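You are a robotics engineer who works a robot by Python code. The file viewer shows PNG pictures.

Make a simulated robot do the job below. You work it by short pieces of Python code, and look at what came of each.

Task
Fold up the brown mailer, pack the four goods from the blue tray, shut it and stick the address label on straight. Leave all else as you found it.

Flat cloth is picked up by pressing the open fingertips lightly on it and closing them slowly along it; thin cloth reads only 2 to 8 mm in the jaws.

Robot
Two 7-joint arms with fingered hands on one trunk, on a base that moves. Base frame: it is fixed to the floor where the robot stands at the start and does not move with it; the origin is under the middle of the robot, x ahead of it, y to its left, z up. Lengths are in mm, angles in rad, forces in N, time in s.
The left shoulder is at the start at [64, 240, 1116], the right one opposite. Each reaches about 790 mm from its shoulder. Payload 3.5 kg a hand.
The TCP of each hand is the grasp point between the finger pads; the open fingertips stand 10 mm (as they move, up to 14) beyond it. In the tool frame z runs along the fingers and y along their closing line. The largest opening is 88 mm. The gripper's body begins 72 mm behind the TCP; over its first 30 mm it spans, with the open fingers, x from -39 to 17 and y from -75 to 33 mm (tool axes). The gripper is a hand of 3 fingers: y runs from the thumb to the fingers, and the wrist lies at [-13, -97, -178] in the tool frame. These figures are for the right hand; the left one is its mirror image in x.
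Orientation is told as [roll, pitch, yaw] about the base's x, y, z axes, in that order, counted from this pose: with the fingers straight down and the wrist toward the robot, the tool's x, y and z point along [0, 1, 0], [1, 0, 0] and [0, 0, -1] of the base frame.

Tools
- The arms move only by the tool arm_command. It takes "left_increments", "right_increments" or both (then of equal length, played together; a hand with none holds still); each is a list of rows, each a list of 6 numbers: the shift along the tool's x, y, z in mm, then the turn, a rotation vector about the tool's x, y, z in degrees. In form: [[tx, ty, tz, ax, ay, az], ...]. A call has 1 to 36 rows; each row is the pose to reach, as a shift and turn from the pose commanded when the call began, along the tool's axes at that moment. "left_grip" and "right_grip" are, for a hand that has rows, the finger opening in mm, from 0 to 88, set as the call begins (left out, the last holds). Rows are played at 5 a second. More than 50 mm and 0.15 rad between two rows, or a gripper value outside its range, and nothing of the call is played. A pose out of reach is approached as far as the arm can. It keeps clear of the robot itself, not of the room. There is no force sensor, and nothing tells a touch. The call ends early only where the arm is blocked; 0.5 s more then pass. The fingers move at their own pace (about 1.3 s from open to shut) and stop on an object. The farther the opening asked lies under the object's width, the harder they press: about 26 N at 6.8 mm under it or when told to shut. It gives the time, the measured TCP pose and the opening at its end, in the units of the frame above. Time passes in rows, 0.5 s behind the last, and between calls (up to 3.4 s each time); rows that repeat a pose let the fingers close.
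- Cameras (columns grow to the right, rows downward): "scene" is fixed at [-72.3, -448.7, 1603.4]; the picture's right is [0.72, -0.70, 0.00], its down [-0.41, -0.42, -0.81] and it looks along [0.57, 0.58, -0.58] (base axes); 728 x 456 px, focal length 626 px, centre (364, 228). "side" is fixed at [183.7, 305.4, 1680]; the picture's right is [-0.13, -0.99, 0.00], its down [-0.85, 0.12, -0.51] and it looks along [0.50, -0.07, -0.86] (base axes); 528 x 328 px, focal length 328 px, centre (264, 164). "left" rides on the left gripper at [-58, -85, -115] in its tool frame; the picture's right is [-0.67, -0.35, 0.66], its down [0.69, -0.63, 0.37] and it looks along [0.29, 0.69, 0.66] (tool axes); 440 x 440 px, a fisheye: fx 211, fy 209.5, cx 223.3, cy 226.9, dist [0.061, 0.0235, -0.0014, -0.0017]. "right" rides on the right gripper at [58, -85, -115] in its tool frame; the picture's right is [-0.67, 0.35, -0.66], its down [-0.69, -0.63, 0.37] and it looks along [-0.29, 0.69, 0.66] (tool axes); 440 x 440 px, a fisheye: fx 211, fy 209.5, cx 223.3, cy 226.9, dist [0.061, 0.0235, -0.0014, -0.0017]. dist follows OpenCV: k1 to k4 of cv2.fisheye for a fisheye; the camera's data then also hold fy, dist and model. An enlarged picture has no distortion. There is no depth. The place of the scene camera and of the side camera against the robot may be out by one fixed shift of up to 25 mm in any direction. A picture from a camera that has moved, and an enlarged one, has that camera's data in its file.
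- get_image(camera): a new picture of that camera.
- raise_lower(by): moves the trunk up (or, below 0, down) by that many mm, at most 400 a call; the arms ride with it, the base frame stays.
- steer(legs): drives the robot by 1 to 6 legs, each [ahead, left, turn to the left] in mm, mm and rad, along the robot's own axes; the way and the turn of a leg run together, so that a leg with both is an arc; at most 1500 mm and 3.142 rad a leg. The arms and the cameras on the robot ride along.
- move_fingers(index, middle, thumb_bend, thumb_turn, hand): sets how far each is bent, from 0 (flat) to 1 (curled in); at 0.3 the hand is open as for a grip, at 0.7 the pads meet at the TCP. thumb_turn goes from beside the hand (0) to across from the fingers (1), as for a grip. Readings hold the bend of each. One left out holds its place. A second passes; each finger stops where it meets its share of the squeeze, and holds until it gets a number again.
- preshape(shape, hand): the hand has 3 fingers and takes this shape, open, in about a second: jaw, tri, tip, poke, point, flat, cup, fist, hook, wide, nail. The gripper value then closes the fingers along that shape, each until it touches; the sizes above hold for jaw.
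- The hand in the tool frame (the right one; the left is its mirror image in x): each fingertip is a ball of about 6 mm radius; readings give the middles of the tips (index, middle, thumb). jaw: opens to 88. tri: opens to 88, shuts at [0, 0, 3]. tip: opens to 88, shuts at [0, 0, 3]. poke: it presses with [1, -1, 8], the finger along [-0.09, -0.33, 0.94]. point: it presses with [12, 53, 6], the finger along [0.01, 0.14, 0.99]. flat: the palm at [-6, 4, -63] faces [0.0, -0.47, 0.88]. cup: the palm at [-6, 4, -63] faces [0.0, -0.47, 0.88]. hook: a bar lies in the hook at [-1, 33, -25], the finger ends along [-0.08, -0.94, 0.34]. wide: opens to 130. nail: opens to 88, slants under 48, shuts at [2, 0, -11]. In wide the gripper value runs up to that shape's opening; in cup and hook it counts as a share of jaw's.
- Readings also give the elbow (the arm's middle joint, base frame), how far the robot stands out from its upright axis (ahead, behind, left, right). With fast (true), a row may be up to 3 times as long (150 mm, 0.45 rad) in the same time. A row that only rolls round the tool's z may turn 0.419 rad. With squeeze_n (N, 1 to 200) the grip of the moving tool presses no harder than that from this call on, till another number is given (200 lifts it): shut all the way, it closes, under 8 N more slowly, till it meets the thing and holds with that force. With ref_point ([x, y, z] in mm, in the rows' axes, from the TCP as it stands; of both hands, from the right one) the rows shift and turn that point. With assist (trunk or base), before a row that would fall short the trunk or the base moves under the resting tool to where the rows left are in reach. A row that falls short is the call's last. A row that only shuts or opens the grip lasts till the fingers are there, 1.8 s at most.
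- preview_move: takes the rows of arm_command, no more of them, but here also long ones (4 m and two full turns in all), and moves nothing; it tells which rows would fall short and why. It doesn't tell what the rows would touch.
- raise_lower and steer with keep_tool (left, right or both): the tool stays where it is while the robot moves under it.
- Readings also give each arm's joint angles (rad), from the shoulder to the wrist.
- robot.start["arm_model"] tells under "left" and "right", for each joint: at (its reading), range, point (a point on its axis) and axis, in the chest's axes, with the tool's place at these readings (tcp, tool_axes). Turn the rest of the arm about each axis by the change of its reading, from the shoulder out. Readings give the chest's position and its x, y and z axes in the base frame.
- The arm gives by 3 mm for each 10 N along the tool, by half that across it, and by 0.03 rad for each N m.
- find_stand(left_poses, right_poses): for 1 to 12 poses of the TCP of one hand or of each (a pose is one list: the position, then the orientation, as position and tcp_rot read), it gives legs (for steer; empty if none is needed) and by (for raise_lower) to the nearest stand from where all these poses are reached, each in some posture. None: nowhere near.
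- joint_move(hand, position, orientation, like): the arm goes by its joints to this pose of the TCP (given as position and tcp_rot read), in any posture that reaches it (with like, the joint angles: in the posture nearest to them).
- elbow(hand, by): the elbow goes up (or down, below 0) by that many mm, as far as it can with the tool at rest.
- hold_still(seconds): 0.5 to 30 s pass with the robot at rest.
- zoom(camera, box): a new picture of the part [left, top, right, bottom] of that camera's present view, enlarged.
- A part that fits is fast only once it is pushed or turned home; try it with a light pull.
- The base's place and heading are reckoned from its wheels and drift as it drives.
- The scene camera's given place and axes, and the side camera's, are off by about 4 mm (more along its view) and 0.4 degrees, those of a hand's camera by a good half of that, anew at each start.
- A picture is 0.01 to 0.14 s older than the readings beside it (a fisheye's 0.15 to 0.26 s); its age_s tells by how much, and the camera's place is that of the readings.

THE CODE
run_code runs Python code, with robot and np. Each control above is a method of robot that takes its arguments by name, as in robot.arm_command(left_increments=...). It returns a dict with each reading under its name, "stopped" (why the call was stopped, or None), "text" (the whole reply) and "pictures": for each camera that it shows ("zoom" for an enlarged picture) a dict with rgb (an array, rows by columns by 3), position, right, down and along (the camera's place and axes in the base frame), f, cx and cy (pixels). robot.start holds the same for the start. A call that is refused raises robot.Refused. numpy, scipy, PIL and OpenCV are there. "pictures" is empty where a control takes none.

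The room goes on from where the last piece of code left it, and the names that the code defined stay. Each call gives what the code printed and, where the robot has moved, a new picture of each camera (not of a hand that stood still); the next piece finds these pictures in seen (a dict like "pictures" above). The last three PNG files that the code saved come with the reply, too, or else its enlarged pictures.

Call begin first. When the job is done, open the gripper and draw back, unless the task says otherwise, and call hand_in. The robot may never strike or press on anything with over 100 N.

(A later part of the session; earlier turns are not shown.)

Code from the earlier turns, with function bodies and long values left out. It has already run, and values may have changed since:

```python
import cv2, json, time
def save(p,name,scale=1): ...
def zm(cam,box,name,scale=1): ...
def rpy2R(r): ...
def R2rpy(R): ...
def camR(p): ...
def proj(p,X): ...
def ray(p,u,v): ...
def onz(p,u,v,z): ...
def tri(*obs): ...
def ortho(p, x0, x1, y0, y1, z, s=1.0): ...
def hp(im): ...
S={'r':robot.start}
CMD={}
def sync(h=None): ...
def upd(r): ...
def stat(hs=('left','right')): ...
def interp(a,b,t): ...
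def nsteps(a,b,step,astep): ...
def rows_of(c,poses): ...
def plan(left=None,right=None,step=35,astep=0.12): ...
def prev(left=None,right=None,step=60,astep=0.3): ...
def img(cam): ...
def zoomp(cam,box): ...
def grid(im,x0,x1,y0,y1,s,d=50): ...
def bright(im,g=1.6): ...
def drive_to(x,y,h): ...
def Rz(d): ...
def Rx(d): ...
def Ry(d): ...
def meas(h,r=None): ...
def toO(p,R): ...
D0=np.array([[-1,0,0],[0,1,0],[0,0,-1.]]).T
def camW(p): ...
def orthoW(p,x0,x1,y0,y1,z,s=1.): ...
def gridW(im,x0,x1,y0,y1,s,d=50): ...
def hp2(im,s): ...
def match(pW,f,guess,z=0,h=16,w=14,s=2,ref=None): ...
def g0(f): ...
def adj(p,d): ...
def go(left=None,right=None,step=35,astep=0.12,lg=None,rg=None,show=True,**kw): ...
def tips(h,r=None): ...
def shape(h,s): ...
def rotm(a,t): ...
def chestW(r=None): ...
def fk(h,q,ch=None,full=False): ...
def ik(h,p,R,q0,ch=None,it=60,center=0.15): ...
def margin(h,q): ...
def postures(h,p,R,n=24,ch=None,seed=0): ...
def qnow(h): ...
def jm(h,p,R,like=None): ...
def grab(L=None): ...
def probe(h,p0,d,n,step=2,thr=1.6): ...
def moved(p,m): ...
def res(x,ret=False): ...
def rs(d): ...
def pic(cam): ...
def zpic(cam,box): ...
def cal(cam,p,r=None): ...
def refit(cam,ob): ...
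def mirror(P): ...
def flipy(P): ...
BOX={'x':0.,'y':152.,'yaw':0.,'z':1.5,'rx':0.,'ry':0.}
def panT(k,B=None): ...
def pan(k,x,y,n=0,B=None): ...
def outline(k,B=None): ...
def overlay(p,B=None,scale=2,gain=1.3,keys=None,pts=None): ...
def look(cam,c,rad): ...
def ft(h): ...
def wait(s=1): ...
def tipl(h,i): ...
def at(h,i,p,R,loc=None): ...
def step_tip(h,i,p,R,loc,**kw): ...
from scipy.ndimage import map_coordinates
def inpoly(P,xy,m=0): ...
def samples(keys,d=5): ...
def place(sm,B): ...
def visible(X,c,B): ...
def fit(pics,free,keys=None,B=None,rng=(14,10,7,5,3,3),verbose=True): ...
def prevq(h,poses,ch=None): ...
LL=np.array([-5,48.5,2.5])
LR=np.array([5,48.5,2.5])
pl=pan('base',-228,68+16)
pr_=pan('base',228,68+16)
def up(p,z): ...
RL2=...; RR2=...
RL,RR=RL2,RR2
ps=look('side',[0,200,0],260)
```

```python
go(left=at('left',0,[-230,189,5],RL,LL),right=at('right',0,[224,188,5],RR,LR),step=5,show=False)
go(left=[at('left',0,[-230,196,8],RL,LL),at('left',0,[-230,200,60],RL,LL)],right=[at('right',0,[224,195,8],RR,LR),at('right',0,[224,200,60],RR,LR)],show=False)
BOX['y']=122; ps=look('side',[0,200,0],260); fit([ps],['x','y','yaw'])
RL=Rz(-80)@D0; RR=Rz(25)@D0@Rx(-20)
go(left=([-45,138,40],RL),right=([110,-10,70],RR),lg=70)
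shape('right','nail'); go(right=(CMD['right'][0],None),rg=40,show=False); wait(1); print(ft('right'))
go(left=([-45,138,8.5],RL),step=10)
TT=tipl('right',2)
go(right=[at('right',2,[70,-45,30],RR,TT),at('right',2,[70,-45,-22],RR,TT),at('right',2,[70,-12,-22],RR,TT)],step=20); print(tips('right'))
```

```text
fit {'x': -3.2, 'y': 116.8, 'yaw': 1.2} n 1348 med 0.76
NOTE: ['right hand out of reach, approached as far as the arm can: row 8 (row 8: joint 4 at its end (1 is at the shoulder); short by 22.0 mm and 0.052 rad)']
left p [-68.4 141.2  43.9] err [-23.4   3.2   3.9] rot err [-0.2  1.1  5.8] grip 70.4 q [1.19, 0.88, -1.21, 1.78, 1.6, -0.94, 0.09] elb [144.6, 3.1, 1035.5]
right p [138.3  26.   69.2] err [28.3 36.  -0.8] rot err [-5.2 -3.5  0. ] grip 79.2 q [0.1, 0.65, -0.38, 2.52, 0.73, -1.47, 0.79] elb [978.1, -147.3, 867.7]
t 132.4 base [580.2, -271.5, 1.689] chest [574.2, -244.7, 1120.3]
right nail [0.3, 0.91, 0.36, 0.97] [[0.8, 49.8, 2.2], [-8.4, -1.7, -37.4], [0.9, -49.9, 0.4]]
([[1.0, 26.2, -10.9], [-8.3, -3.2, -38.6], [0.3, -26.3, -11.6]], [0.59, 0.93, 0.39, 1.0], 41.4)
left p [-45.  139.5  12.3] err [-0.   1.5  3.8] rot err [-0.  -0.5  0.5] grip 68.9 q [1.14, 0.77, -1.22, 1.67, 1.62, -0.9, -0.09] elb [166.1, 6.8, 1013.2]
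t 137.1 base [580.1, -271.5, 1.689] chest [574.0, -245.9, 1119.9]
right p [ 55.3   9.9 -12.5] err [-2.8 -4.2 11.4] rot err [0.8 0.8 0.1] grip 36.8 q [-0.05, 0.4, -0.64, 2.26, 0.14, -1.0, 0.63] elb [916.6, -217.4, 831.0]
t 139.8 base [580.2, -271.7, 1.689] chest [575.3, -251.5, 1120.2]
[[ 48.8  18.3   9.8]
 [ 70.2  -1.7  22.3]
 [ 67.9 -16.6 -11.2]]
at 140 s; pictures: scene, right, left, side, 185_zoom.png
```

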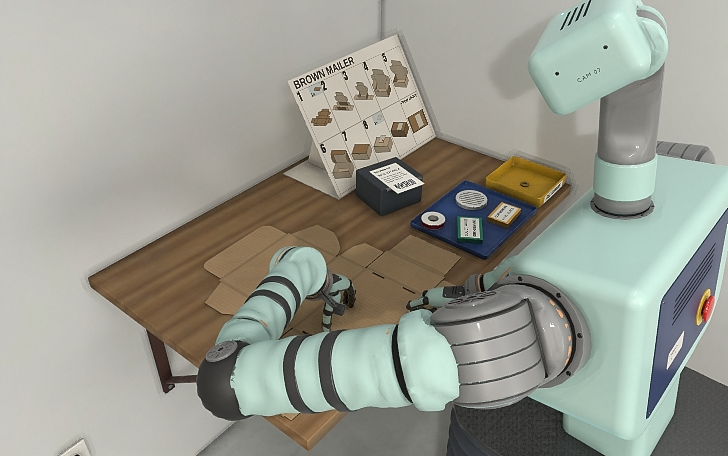

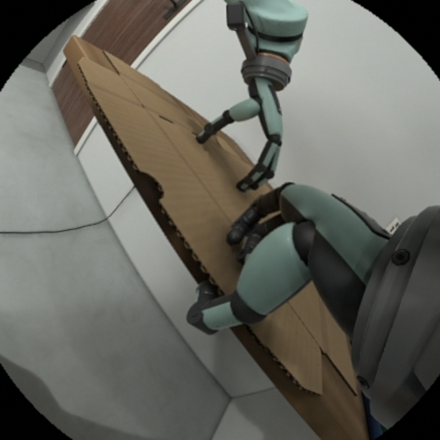

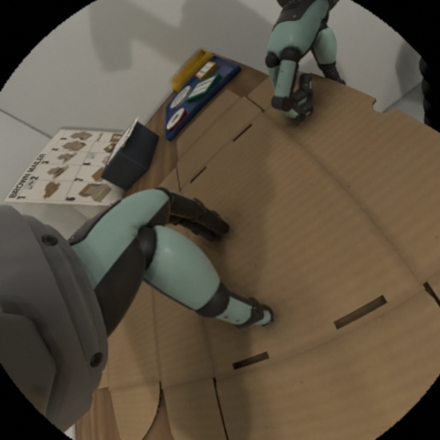

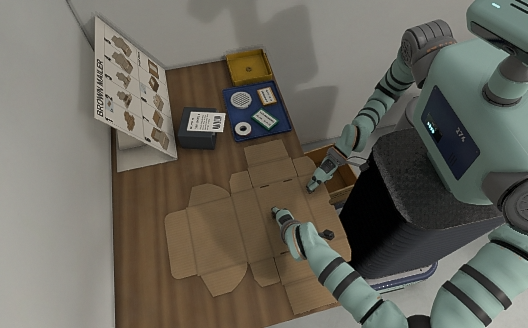

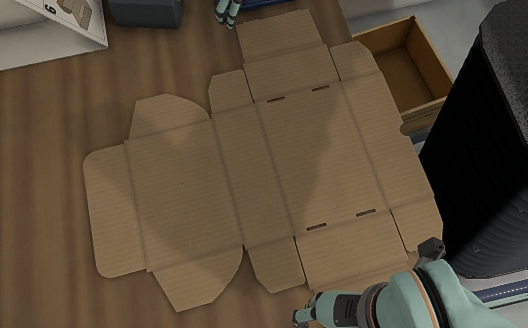

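```python
go(right=at('right',2,[68,-16,-6],RR,TT),step=6); print(tips('right'))
ps=look('side',[0,200,0],260); pr=pic('right'); fit([ps,pr],['x','y','yaw','F'])
def arc(k,x,y,n,angs,R,loc,h='right',i=2,B=None):
    out=[]
    for a in angs:
        B2=dict(B or BOX); B2[k]=a; Ra=R(a) if callable(R) else R
        out.append(at(h,i,pan(k,x,y,n,B2),Ra,loc))
    return out
A=arc('F',72,-71.5-58,-8.5,range(0,131,10),RR,TT)
print(prevq('right',A)); prev(right=A)
save(overlay(pr),'a.png')
```

```text
right p [ 59.1  10.5 -11.2] err [ 3.   0.3 -3.3] rot err [0.5 0.1 0.2] grip 46.2 q [-0.05, 0.41, -0.64, 2.27, 0.16, -1.03, 0.63] elb [917.8, -210.5, 834.5]
t 140.5 base [580.2, -271.5, 1.689] chest [575.0, -249.5, 1120.4]
[[ 46.9  37.    9.2]
 [ 73.6  -1.   23.8]
 [ 70.9 -17.5  -9.8]]
fit {'x': -3.6, 'y': 117.6, 'yaw': 1.4, 'F': -0.4} n 2231 med 0.89
[(np.float64(0.25), np.float64(0.0)), (np.float64(0.22), np.float64(0.0)), (np.float64(0.2), np.float64(0.0)), (np.float64(0.17), np.float64(0.0)), (np.float64(0.16), np.float64(0.0)), (np.float64(0.15), np.float64(0.0)), (np.float64(0.15), np.float64(0.0)), (np.float64(0.16), np.float64(0.0)), (np.float64(0.18), np.float64(0.0)), (np.float64(0.2), np.float64(0.0)), (np.float64(0.23), np.float64(0.0)), (np.float64(0.26), np.float64(0.0)), (np.float64(0.3), np.float64(0.0)), (np.float64(0.34), np.float64(0.0))]
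every row is in reach
right fingertips at the last pose, as now bent (base frame): [[578.0, 217.0, 817.0], [608.0, 183.0, 832.0], [609.0, 167.0, 799.0]]
at 141 s; pictures: scene, right, side, a.png
```

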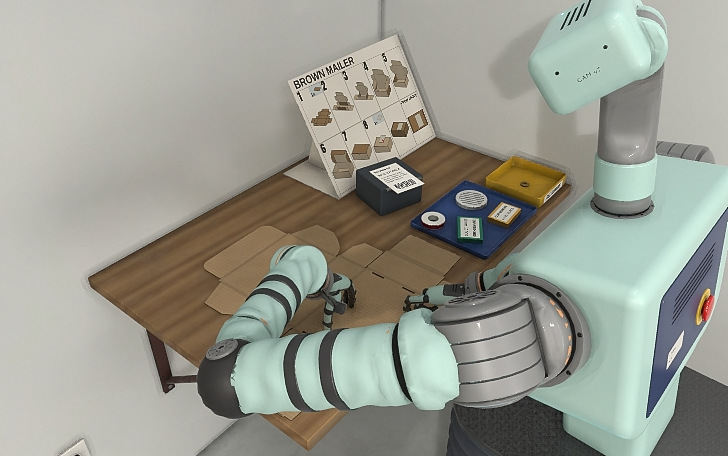

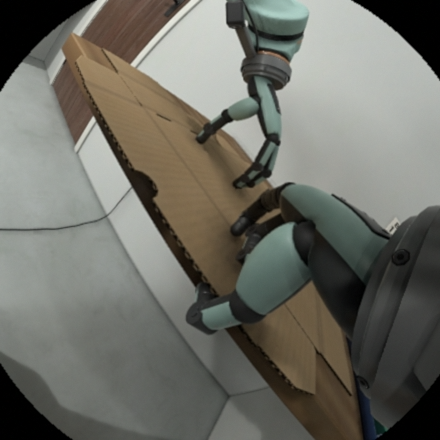

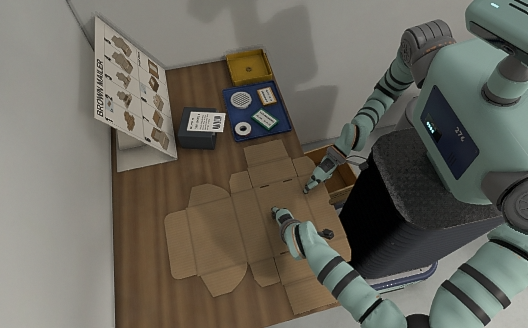

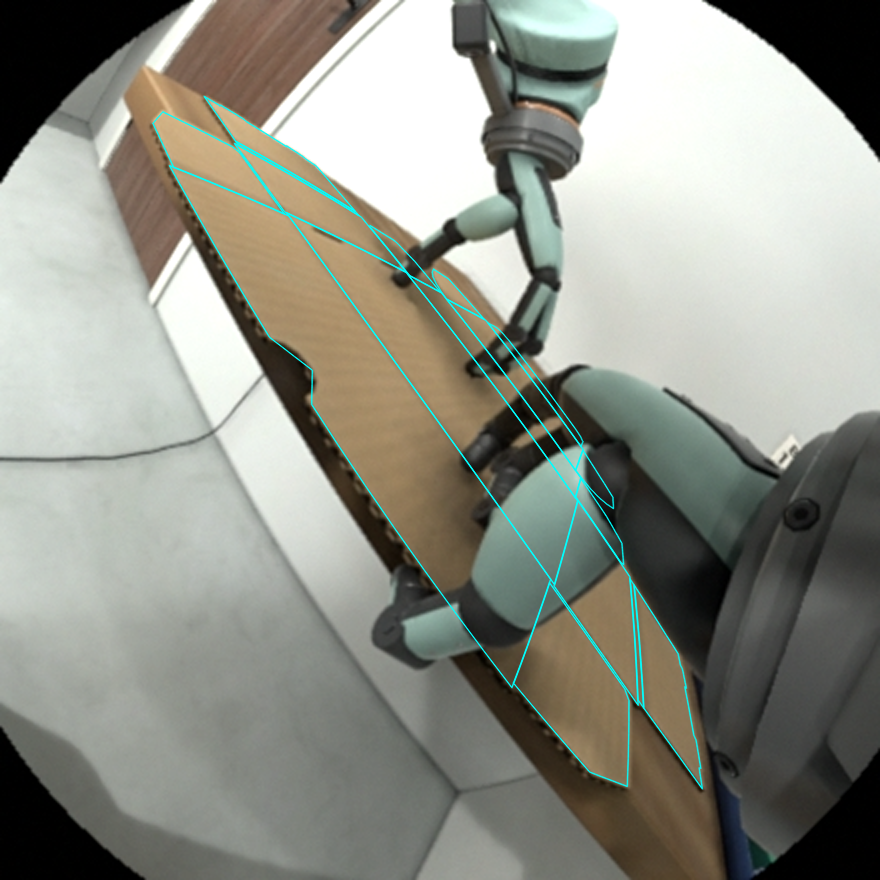

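```python
go(right=arc('F',72,-71.5-62,-8.5,range(5,46,5),RR,TT),step=12); print(tips('right'))
BOX['F']=45
ps=look('side',[0,150,0],220); pr=pic('right'); pl=pic('left'); fit([ps,pr,pl],['x','y','yaw','F','eFL','eFR'])
save(overlay(pr),'a.png'); save(overlay(pl),'b.png'); save(overlay(ps),'c.png')
```

```text
right p [65.2 29.2 23.5] err [  5.6   5.  -14. ] rot err [-0.5 -0.7  0. ] grip 42.0 q [0.03, 0.38, -0.58, 2.35, 0.31, -1.24, 0.64] elb [906.0, -186.8, 827.1]
t 142.9 base [580.2, -271.5, 1.689] chest [577.0, -248.2, 1121.8]
[[55.2 47.6 42.3]
 [79.1 18.3 58.9]
 [77.6  0.7 25.4]]
fit {'x': -3.8, 'y': 124.5, 'yaw': 4.5, 'F': 35.8, 'eFL': 3.7, 'eFR': -7.2} n 2785 med 0.81
at 143 s; pictures: scene, right, side, a.png, b.png, c.png
```

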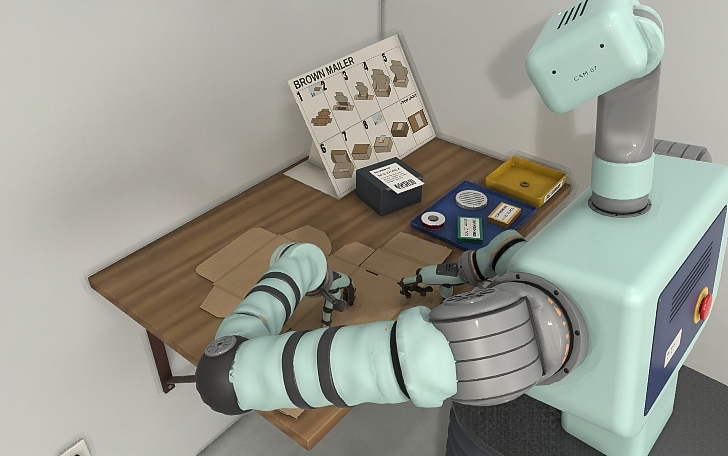

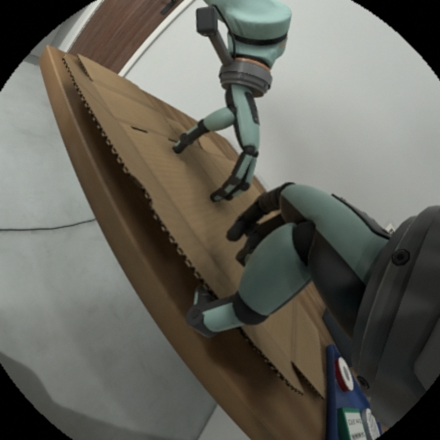

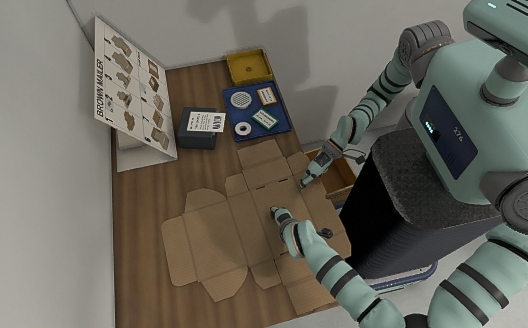

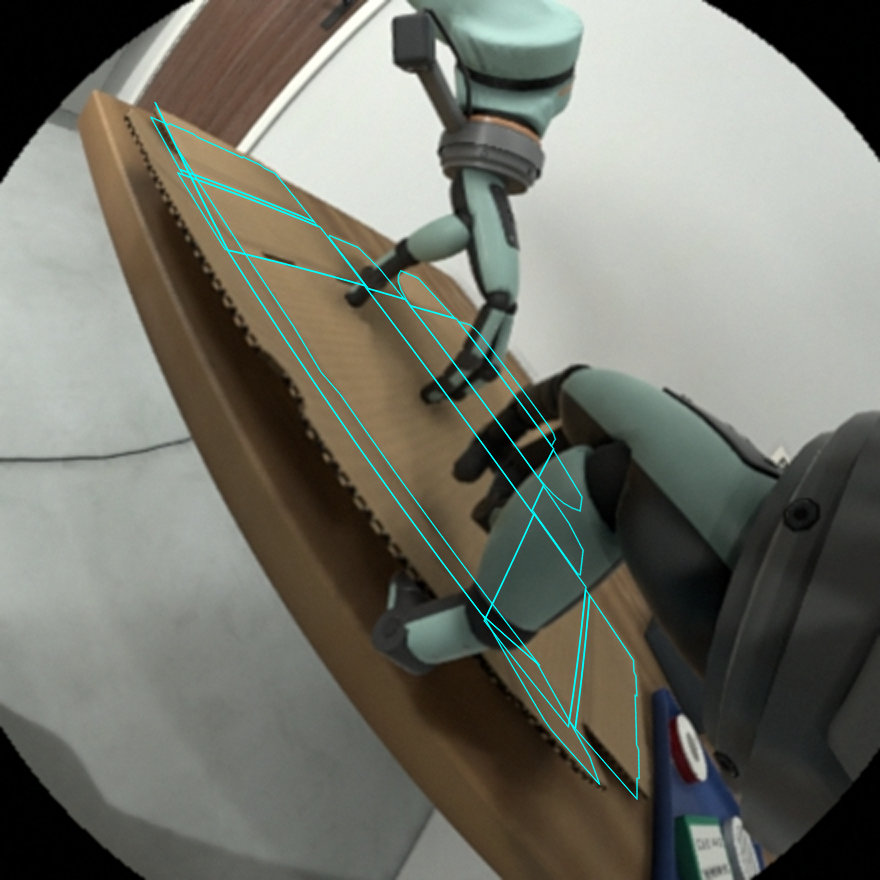

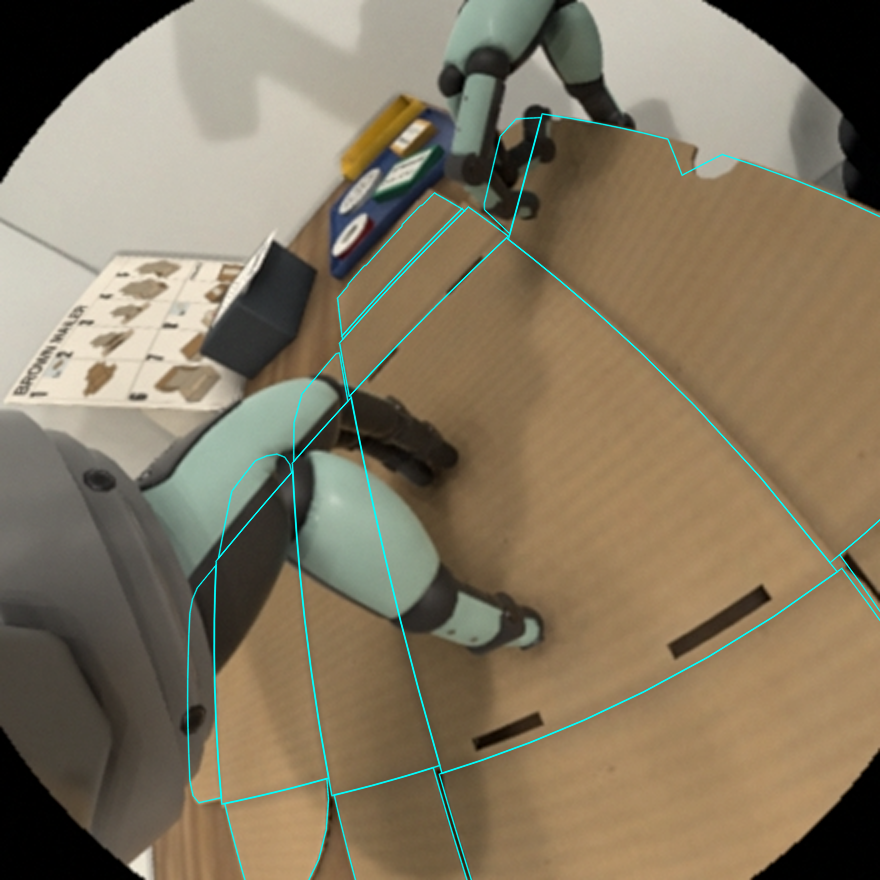

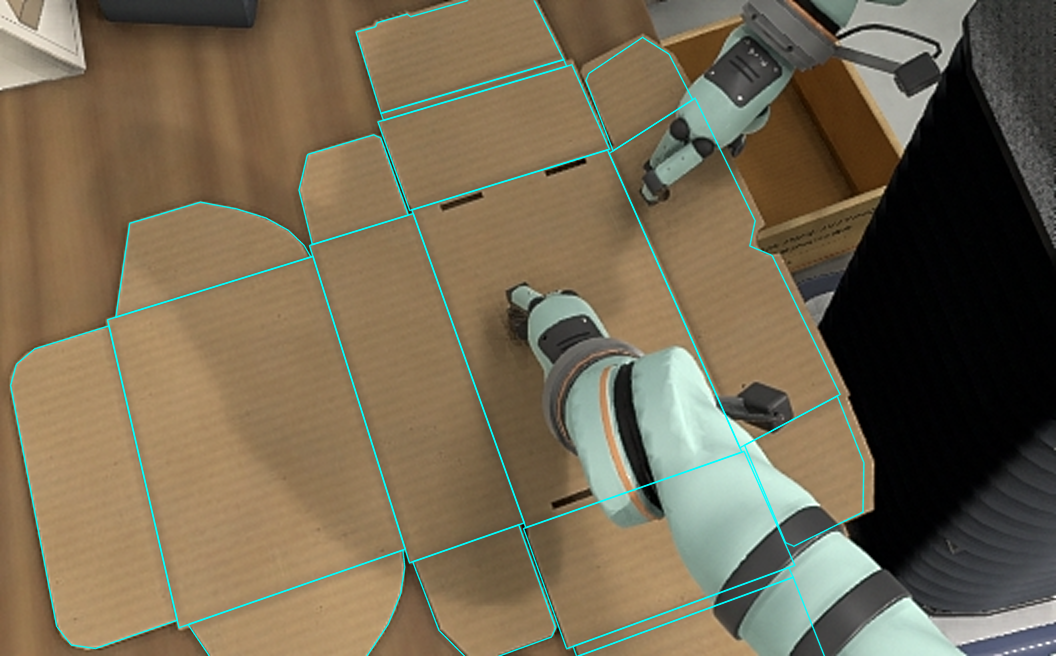

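```python
print(S['r']['text'])
wait(1); stat(); print(ft('right'))
f=fk('right',qnow('right'),full=True); print(f[0],f[2])
save(overlay(look('side',[200,-150,100],260),keys=[],pts=f[2]),'a.png')
```

```text
clock: 142.9
left_position: [486.8, 203.7, 773.6]
left_tcp_rot: [-0.001, 0.003, 0.336]
left_grip_width: 69.5
left_shape: jaw
left_bend: [0.39, 0.37, 0.38, 0.99]
left_fingertips: [[-5.1, 39.7, 2.8], [9.9, 42.4, 2.4], [-0.2, -40.1, 3.4]]
left_joint angles: [1.152, 0.77, -1.218, 1.665, 1.625, -0.909, -0.08]
left_elbow: [171.1, 11.9, 1011.0]
right_position: [610.5, 112.6, 783.4]
right_tcp_rot: [-0.008, -0.335, 2.164]
right_grip_width: 42.0
right_shape: nail
right_bend: [0.59, 0.93, 0.38, 1.0]
right_fingertips: [[1.1, 25.9, -10.9], [-8.3, -3.2, -38.6], [0.8, -28.7, -12.0]]
right_joint angles: [0.031, 0.375, -0.583, 2.346, 0.312, -1.244, 0.642]
right_elbow: [906.0, -186.8, 827.1]
right joints allow a turn about the tool's z of: [0.524, -6.109]
trunk travel left (down, up): [-199.0, 256.0]
robot x, y, heading: [580.2, -271.5, 1.689]
stands out: [526.0, 246.0, 437.0, 407.0]
chest position: [577.0, -248.2, 1121.8]
chest axes: [[-0.1138, 0.9782, -0.1735], [-0.9933, -0.1154, 0.0008], [-0.0193, 0.1724, 0.9848]]
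left p [-43.4 138.1  13.6] err [1.6 0.1 5.1] rot err [-0.1 -0.1  0.3] grip 69.3 q [1.15, 0.77, -1.22, 1.66, 1.63, -0.91, -0.09] elb [166.5, 9.8, 1011.3]
right p [64.8 29.2 23.5] err [-0.4  0.1  0. ] rot err [-0.   0.   0.1] grip 41.4 q [0.03, 0.38, -0.58, 2.35, 0.31, -1.24, 0.64] elb [906.0, -186.8, 827.1]
t 143.9 base [580.2, -271.5, 1.689] chest [576.8, -248.2, 1121.8]
([[1.1, 25.9, -10.9], [-8.3, -3.2, -38.6], [2.5, -27.7, -11.7]], [0.59, 0.93, 0.4, 1.0], 41.4)
[65.2 25.3 27.6] [[ 152.7 -292.6  355.9]
 [ 220.1 -294.5  355.6]
 [ 252.5 -307.3  272.3]
 [ 314.  -313.9   68.8]
 [ 256.5 -238.2   81.7]
 [ 139.5 -106.1  163.4]
 [ 120.3  -64.5  132.9]]
at 144 s; pictures: scene, side, a.png
```

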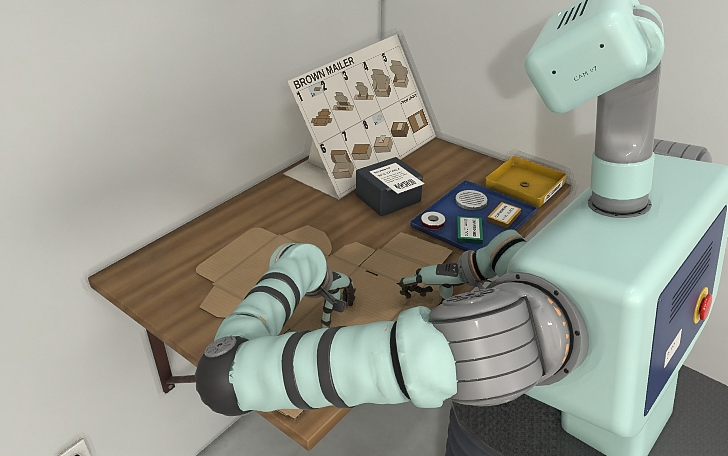

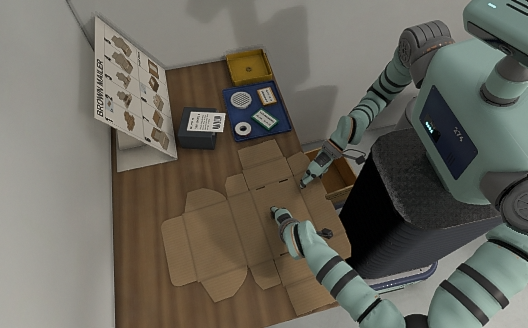

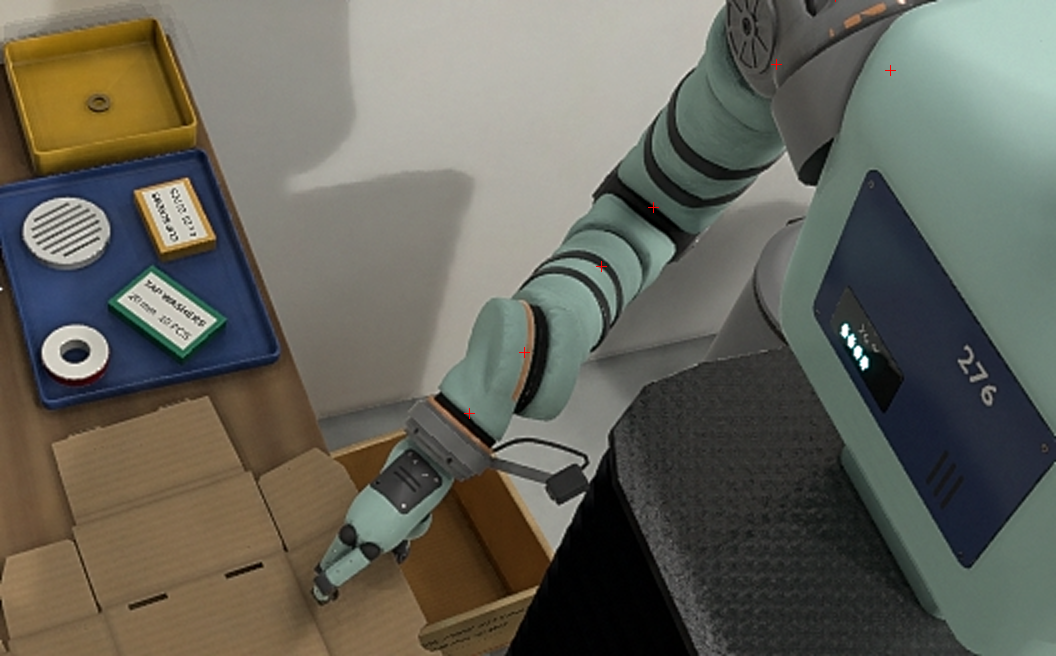

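```python
BOX.update(F=26,eFL=0,eFR=0); pr=pic('right'); pl=pic('left')
fit([ps,pr,pl],['x','y','yaw','F','rx'])
go(left=([-45,138,6.5],None),step=3); print(tips('left'))
BOX['rx']=0
go(right=arc('F',72,-71.5-62,-8.5,range(30,71,5),RR,TT),step=12); print(tips('right'))
BOX['F']=70
ps=look('side',[0,150,0],220); pr=pic('right'); pl=pic('left'); fit([ps,pr,pl],['x','y','yaw','F','rx'])
save(overlay(pr),'a.png'); save(overlay(pl),'b.png'); save(overlay(ps),'c.png')
```

```text
fit {'x': -4.3, 'y': 123.6, 'yaw': 4.6, 'F': 29.3, 'rx': 0.5} n 2792 med 0.79
left p [-44.5 137.6  14.2] err [ 0.5 -0.4  7.7] rot err [ 0.  -0.2  0.3] grip 69.2 q [1.15, 0.77, -1.22, 1.66, 1.63, -0.9, -0.09] elb [164.2, 12.5, 1010.9]
t 144.4 base [580.2, -271.5, 1.689] chest [576.8, -248.3, 1121.8]
[[ -5.5 139.5  11.3]
 [ -6.4 153.4  11.4]
 [-85.6 131.9  11.3]]
right p [61.4 55.1 56.7] err [-2.2  0.1  1.7] rot err [-0.3  0.   0. ] grip 41.4 q [0.14, 0.34, -0.52, 2.36, 0.44, -1.38, 0.66] elb [892.0, -150.9, 827.3]
t 146.7 base [580.2, -271.5, 1.689] chest [576.6, -248.1, 1121.8]
[[51.7 73.5 75.7]
 [75.8 44.1 91.9]
 [70.6 27.1 58.8]]
fit {'x': -5.6, 'y': 125.5, 'yaw': 4.3, 'F': 63.7, 'rx': 0.3} n 2719 med 0.8
at 147 s; pictures: scene, right, side, a.png, b.png, c.png
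```

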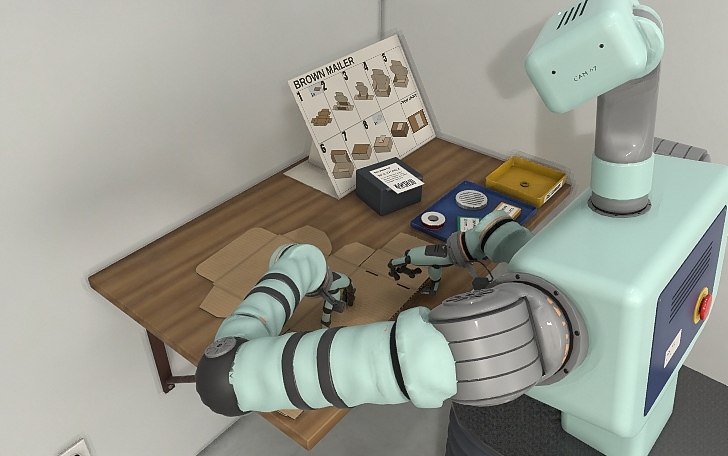

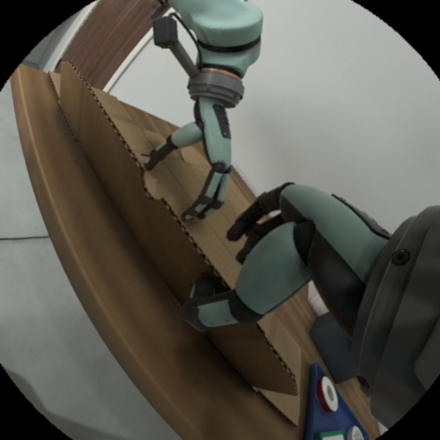

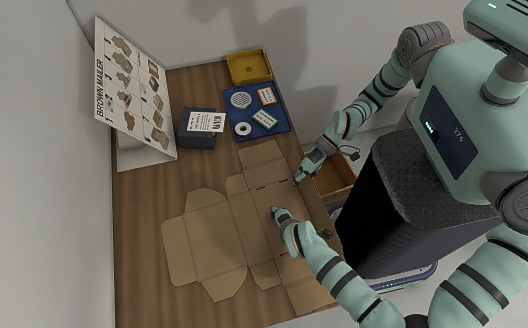

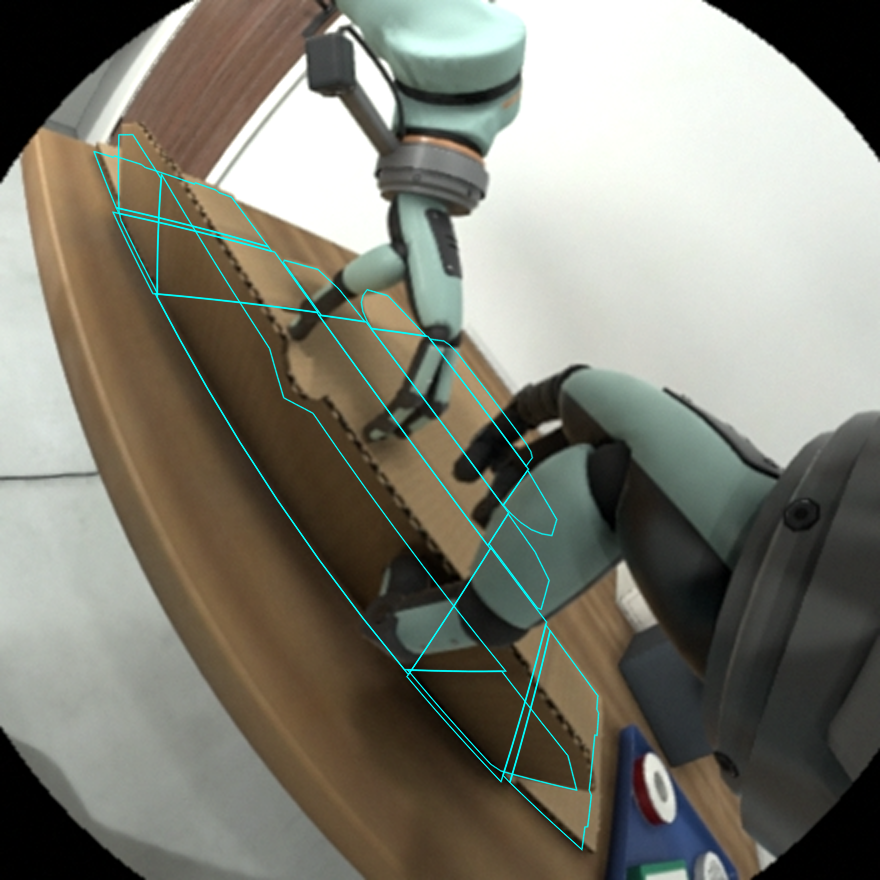

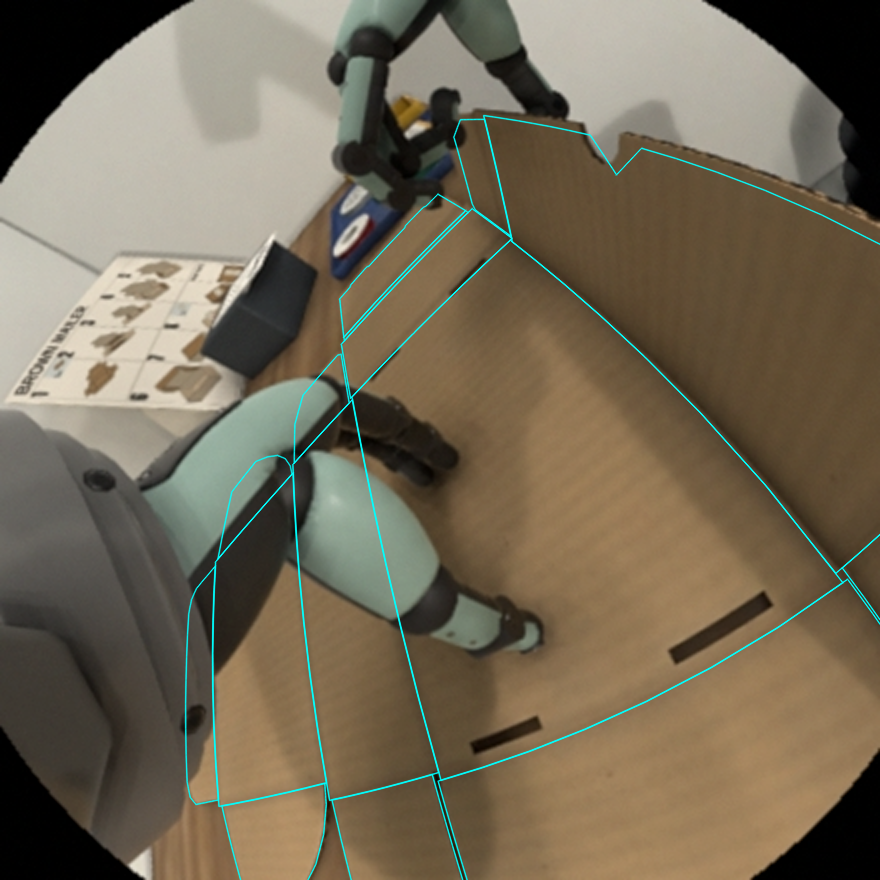

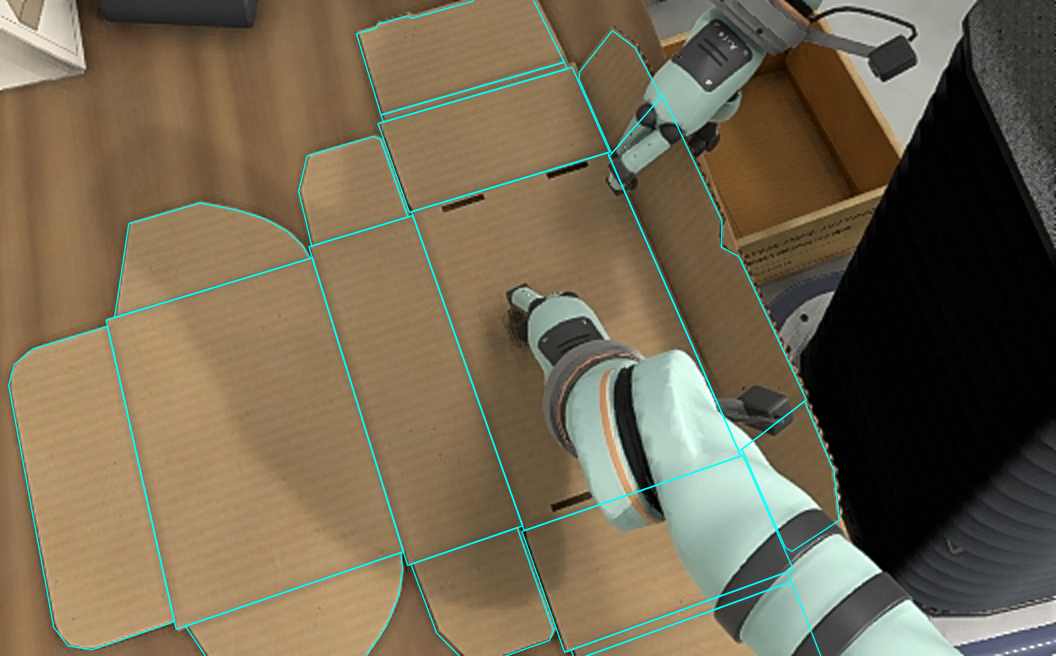

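```python
go(right=arc('F',72,-71.5-62,-8.5,range(75,111,5),RR,TT),step=12); print(tips('right'),tips('left'))
BOX['F']=103
ps=look('side',[0,150,0],220); pr=pic('right'); pl=pic('left'); fit([ps,pr,pl],['x','y','yaw','F'])
a1=overlay(pr,scale=1.5); a2=overlay(pl,scale=1.5); save(np.hstack([a1,a2]),'a.png')
go(right=arc('F',72,-71.5-62,-8.5,range(105,39,-5),RR,TT),step=12); print(tips('right'),tips('left'))
wait(1)
pr=pic('right'); pl=pic('left'); BOX['F']=70
a1=overlay(pr,scale=1.5); a2=overlay(pl,scale=1.5); save(np.hstack([a1,a2]),'b.png')
```

```text
right p [56.7 98.1 63.1] err [-2.  -0.5  2.6] rot err [-0.4  0.1  0.1] grip 41.4 q [0.28, 0.31, -0.48, 2.24, 0.52, -1.41, 0.67] elb [876.8, -111.1, 826.8]
t 148.9 base [580.2, -271.5, 1.689] chest [575.2, -247.0, 1121.4]
[[ 47.  116.4  82. ]
 [ 71.2  87.2  98.3]
 [ 66.   70.   65.2]] [[ -2.9 141.4   9.4]
 [ -4.1 155.9   9.7]
 [-85.1 132.7   9.1]]
fit {'x': -3.5, 'y': 127.9, 'yaw': 5.8, 'F': 102.8} n 2522 med 0.73
right p [65.4 36.9 33.9] err [-3.5 -0.4  1.5] rot err [-0.4 -0.1  0. ] grip 41.8 q [0.06, 0.38, -0.55, 2.35, 0.37, -1.27, 0.64] elb [904.2, -176.8, 828.6]
t 152.0 base [580.2, -271.5, 1.689] chest [575.2, -246.9, 1121.4]
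[[55.6 55.3 52.8]
 [79.6 26.  69.2]
 [76.2  9.8 36.2]] [[ -3.  141.3   9.4]
 [ -4.3 155.9   9.7]
 [-85.2 132.6   9.1]]
at 153 s; pictures: scene, right, side, a.png, b.png
```

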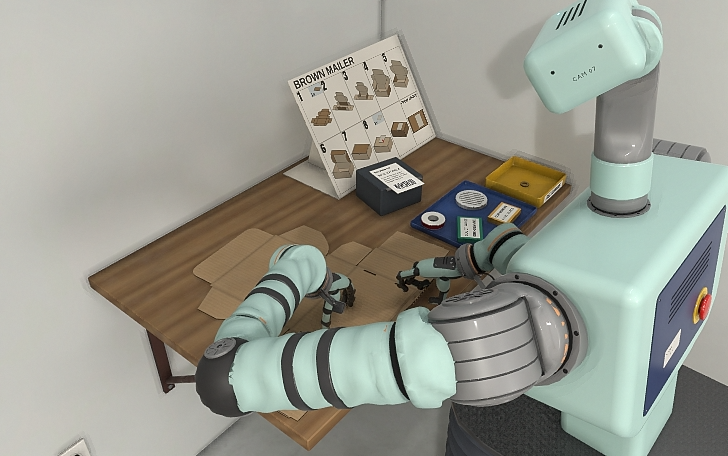

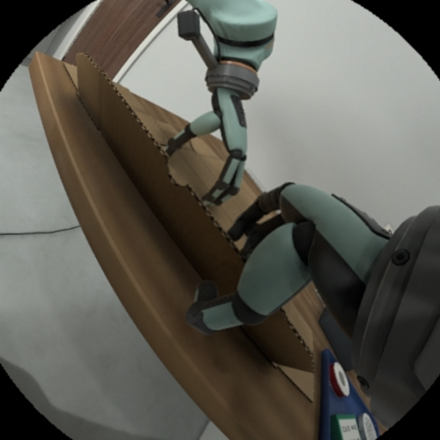

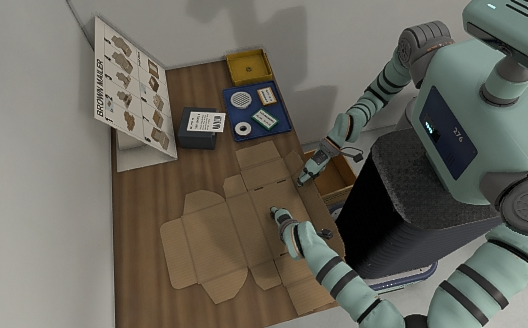

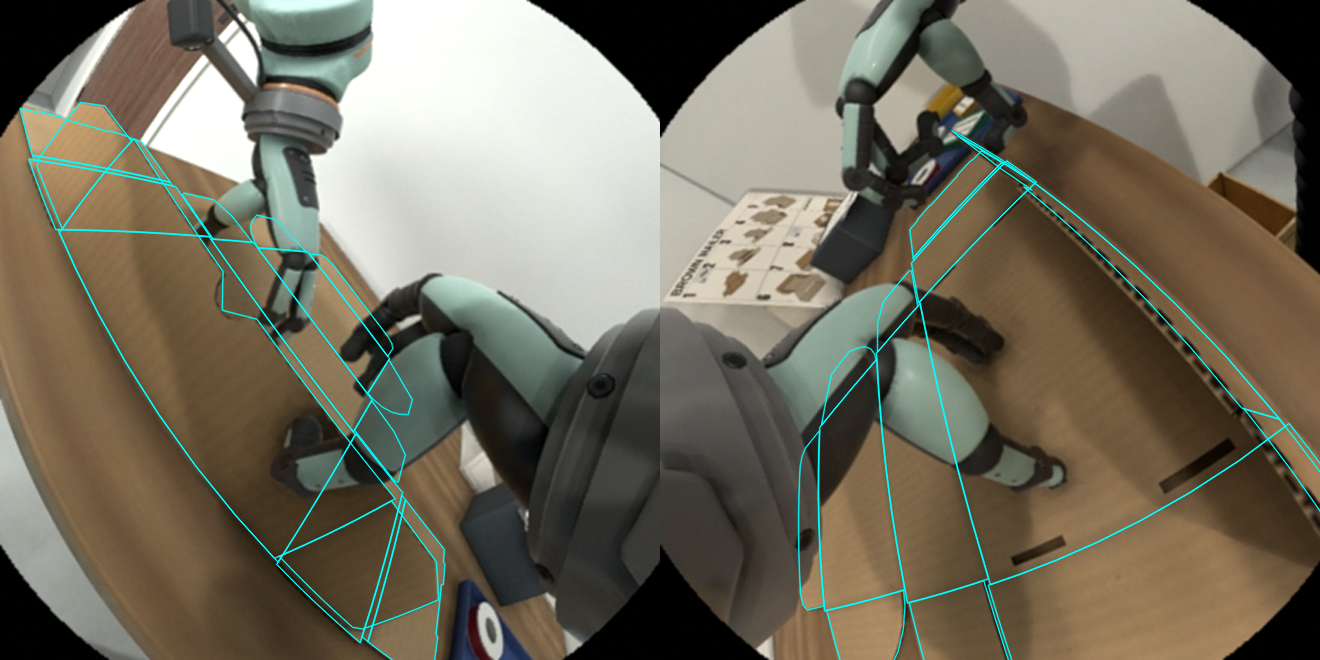

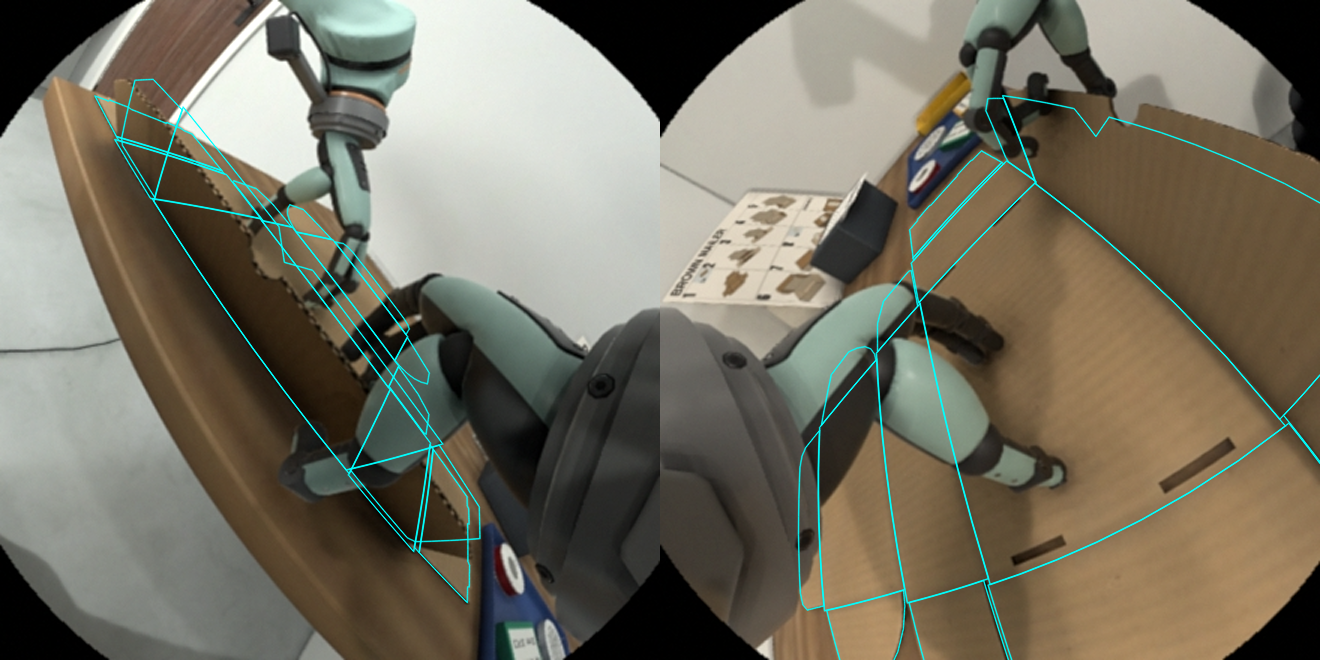

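```python
go(right=[at('right',2,[75,22,50],RR,TT),at('right',2,[75,15,100],RR,TT)],step=15)
wait(1)
ps=look('side',[0,150,0],220); pr=pic('right'); pl=pic('left'); 
def scan(pics,k,rng_,keys,B=None):
    B=B or BOX; sm=samples(keys,4); sc=[]
    gs=[np.log(cv2.GaussianBlur(p['rgb'].astype(np.float32),(0,0),1.2).mean(2)+10) for p in pics]
    for a in rng_:
        B2=dict(B); B2[k]=a; X,Dn=place(sm,B2); s=0
        for p,g in zip(pics,gs):
            uv=proj(p,X); t=proj(p,X+Dn)-uv; t/=np.maximum(np.linalg.norm(t,axis=1),1e-6)[:,None]; n=np.c_[-t[:,1],t[:,0]]
            H,Wd=g.shape; ok=visible(X,p['position'],B2)&(uv[:,0]>3)&(uv[:,0]<Wd-4)&(uv[:,1]>3)&(uv[:,1]<H-4)
            f=lambda Q:map_coordinates(g,[Q[:,1],Q[:,0]],order=1,mode='nearest')
            s+=(np.minimum(np.abs(f(uv+1.5*n)-f(uv-1.5*n)),0.25)*ok).sum()
        sc.append(s)
    sc=np.array(sc); o=np.argsort(-sc)[:4]; print(k,[(float(rng_[i]),round(float(sc[i]),1)) for i in o],'median',round(float(np.median(sc)),1)); B[k]=float(rng_[o[0]]); return B[k]
scan([ps,pr,pl],'F',np.arange(30,110,1.5),['F','eFL','eFR'])
a1=overlay(pr,scale=1.5); a2=overlay(pl,scale=1.5); save(np.hstack([a1,a2]),'b.png')
```

```text
right p [61.1 39.7 99.8] err [-2.  -1.4  1.7] rot err [-0.5 -0.   0.1] grip 42.0 q [0.18, 0.27, -0.49, 2.49, 0.55, -1.64, 0.72] elb [870.7, -140.9, 819.1]
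t 154.6 base [580.2, -271.5, 1.689] chest [575.0, -246.8, 1121.4]
F [(60.0, 95.2), (61.5, 92.3), (51.0, 88.6), (52.5, 86.0)] median 64.8
at 156 s; pictures: scene, right, side, b.png
```

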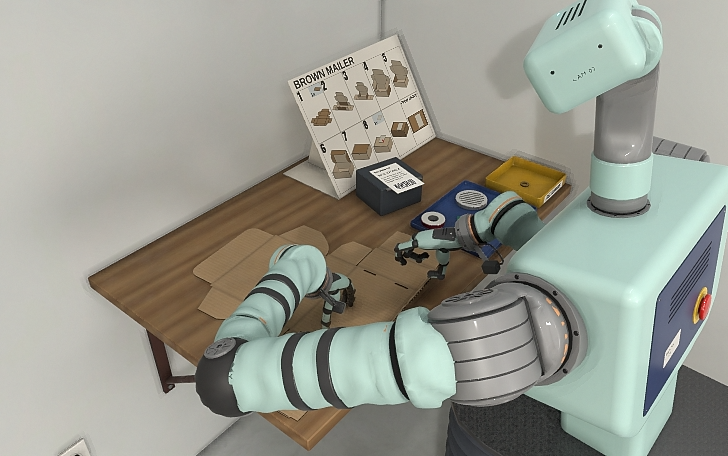

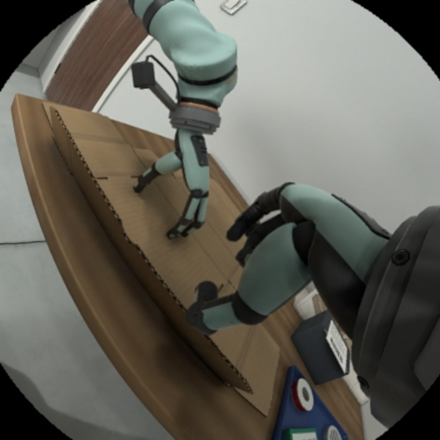

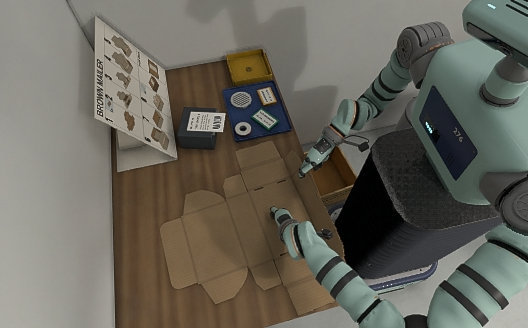

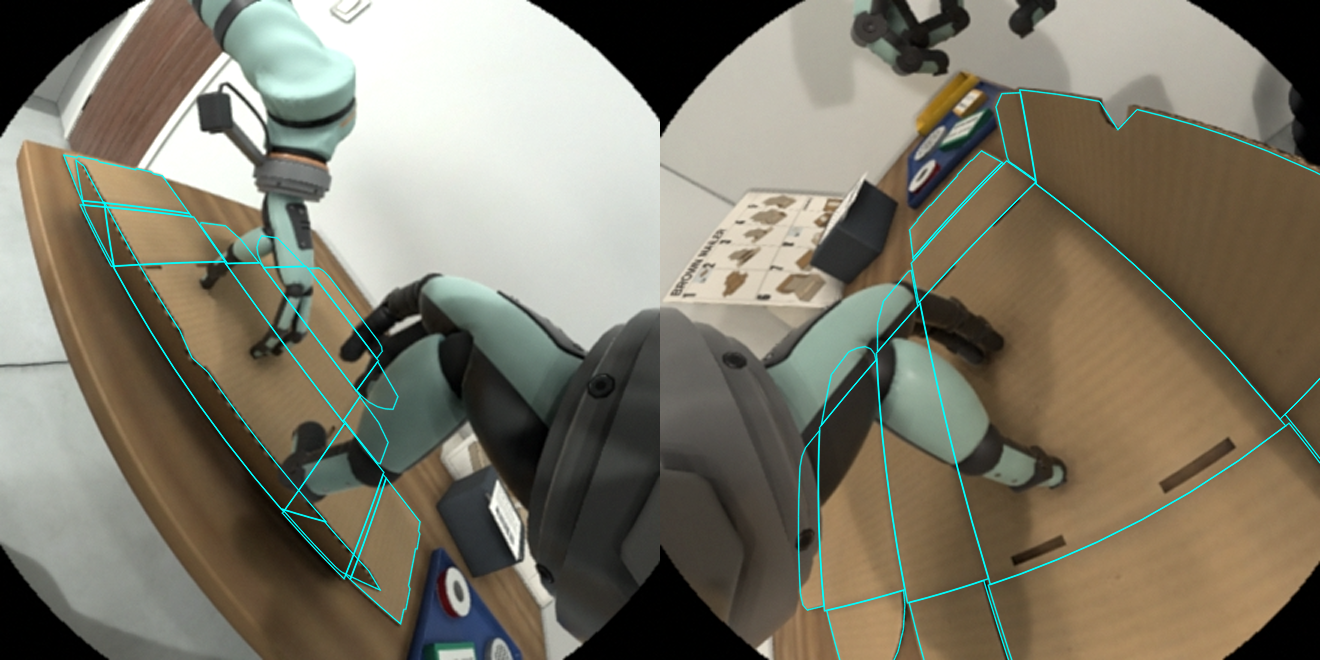

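```python
go(right=[at('right',2,[82,10,80],RR,TT),at('right',2,[82,12,55],RR,TT)],step=15,show=False)
go(right=arc('F',80,-71.5-60,-8.5,range(60,146,5),RR,TT),step=12); print(tips('right'),tips('left'))
pr=pic('right'); pl=pic('left'); scan([pr,pl],'F',np.arange(120,160,1.5),['F','eFL','eFR'])
a1=overlay(pr,scale=1.5); a2=overlay(pl,scale=1.5); save(np.hstack([a1,a2]),'a.png')
go(right=arc('F',80,-71.5-60,-8.5,range(140,69,-5),RR,TT),step=12); print(tips('right'))
wait(1)
pr=pic('right'); pl=pic('left'); scan([pr,pl],'F',np.arange(60,120,1.5),['F','eFL','eFR'])
a1=overlay(pr,scale=1.5); a2=overlay(pl,scale=1.5); save(np.hstack([a1,a2]),'b.png')
```

```text
right p [ 66.6 132.6  47. ] err [-0.4 -2.2  6.1] rot err [-0.6 -0.1  0. ] grip 42.0 q [0.34, 0.34, -0.45, 2.1, 0.55, -1.29, 0.61] elb [883.4, -88.7, 835.5]
t 161.0 base [580.2, -271.5, 1.689] chest [575.7, -247.4, 1121.8]
[[ 56.9 151.   65.9]
 [ 80.9 121.7  82.3]
 [ 76.1 104.8  49.7]] [[ -2.9 139.7  10.3]
 [ -4.1 154.2  10.6]
 [-85.1 131.2  10.1]]
F [(132.0, 37.7), (133.5, 37.5), (130.5, 37.2), (127.5, 37.0)] median 34.0
right p [70.2 61.1 54.4] err [-4.2 -1.3  1.8] rot err [-0.4 -0.1 -0.1] grip 40.7 q [0.15, 0.36, -0.49, 2.35, 0.48, -1.36, 0.65] elb [898.7, -148.6, 827.3]
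t 164.5 base [580.2, -271.5, 1.689] chest [574.4, -246.0, 1120.8]
[[60.5 79.4 73.3]
 [84.5 50.1 89.7]
 [82.1 34.9 54.9]]
F [(102.0, 54.3), (100.5, 53.0), (94.5, 51.7), (103.5, 50.4)] median 40.2
at 165 s; pictures: scene, right, side, a.png, b.png
```

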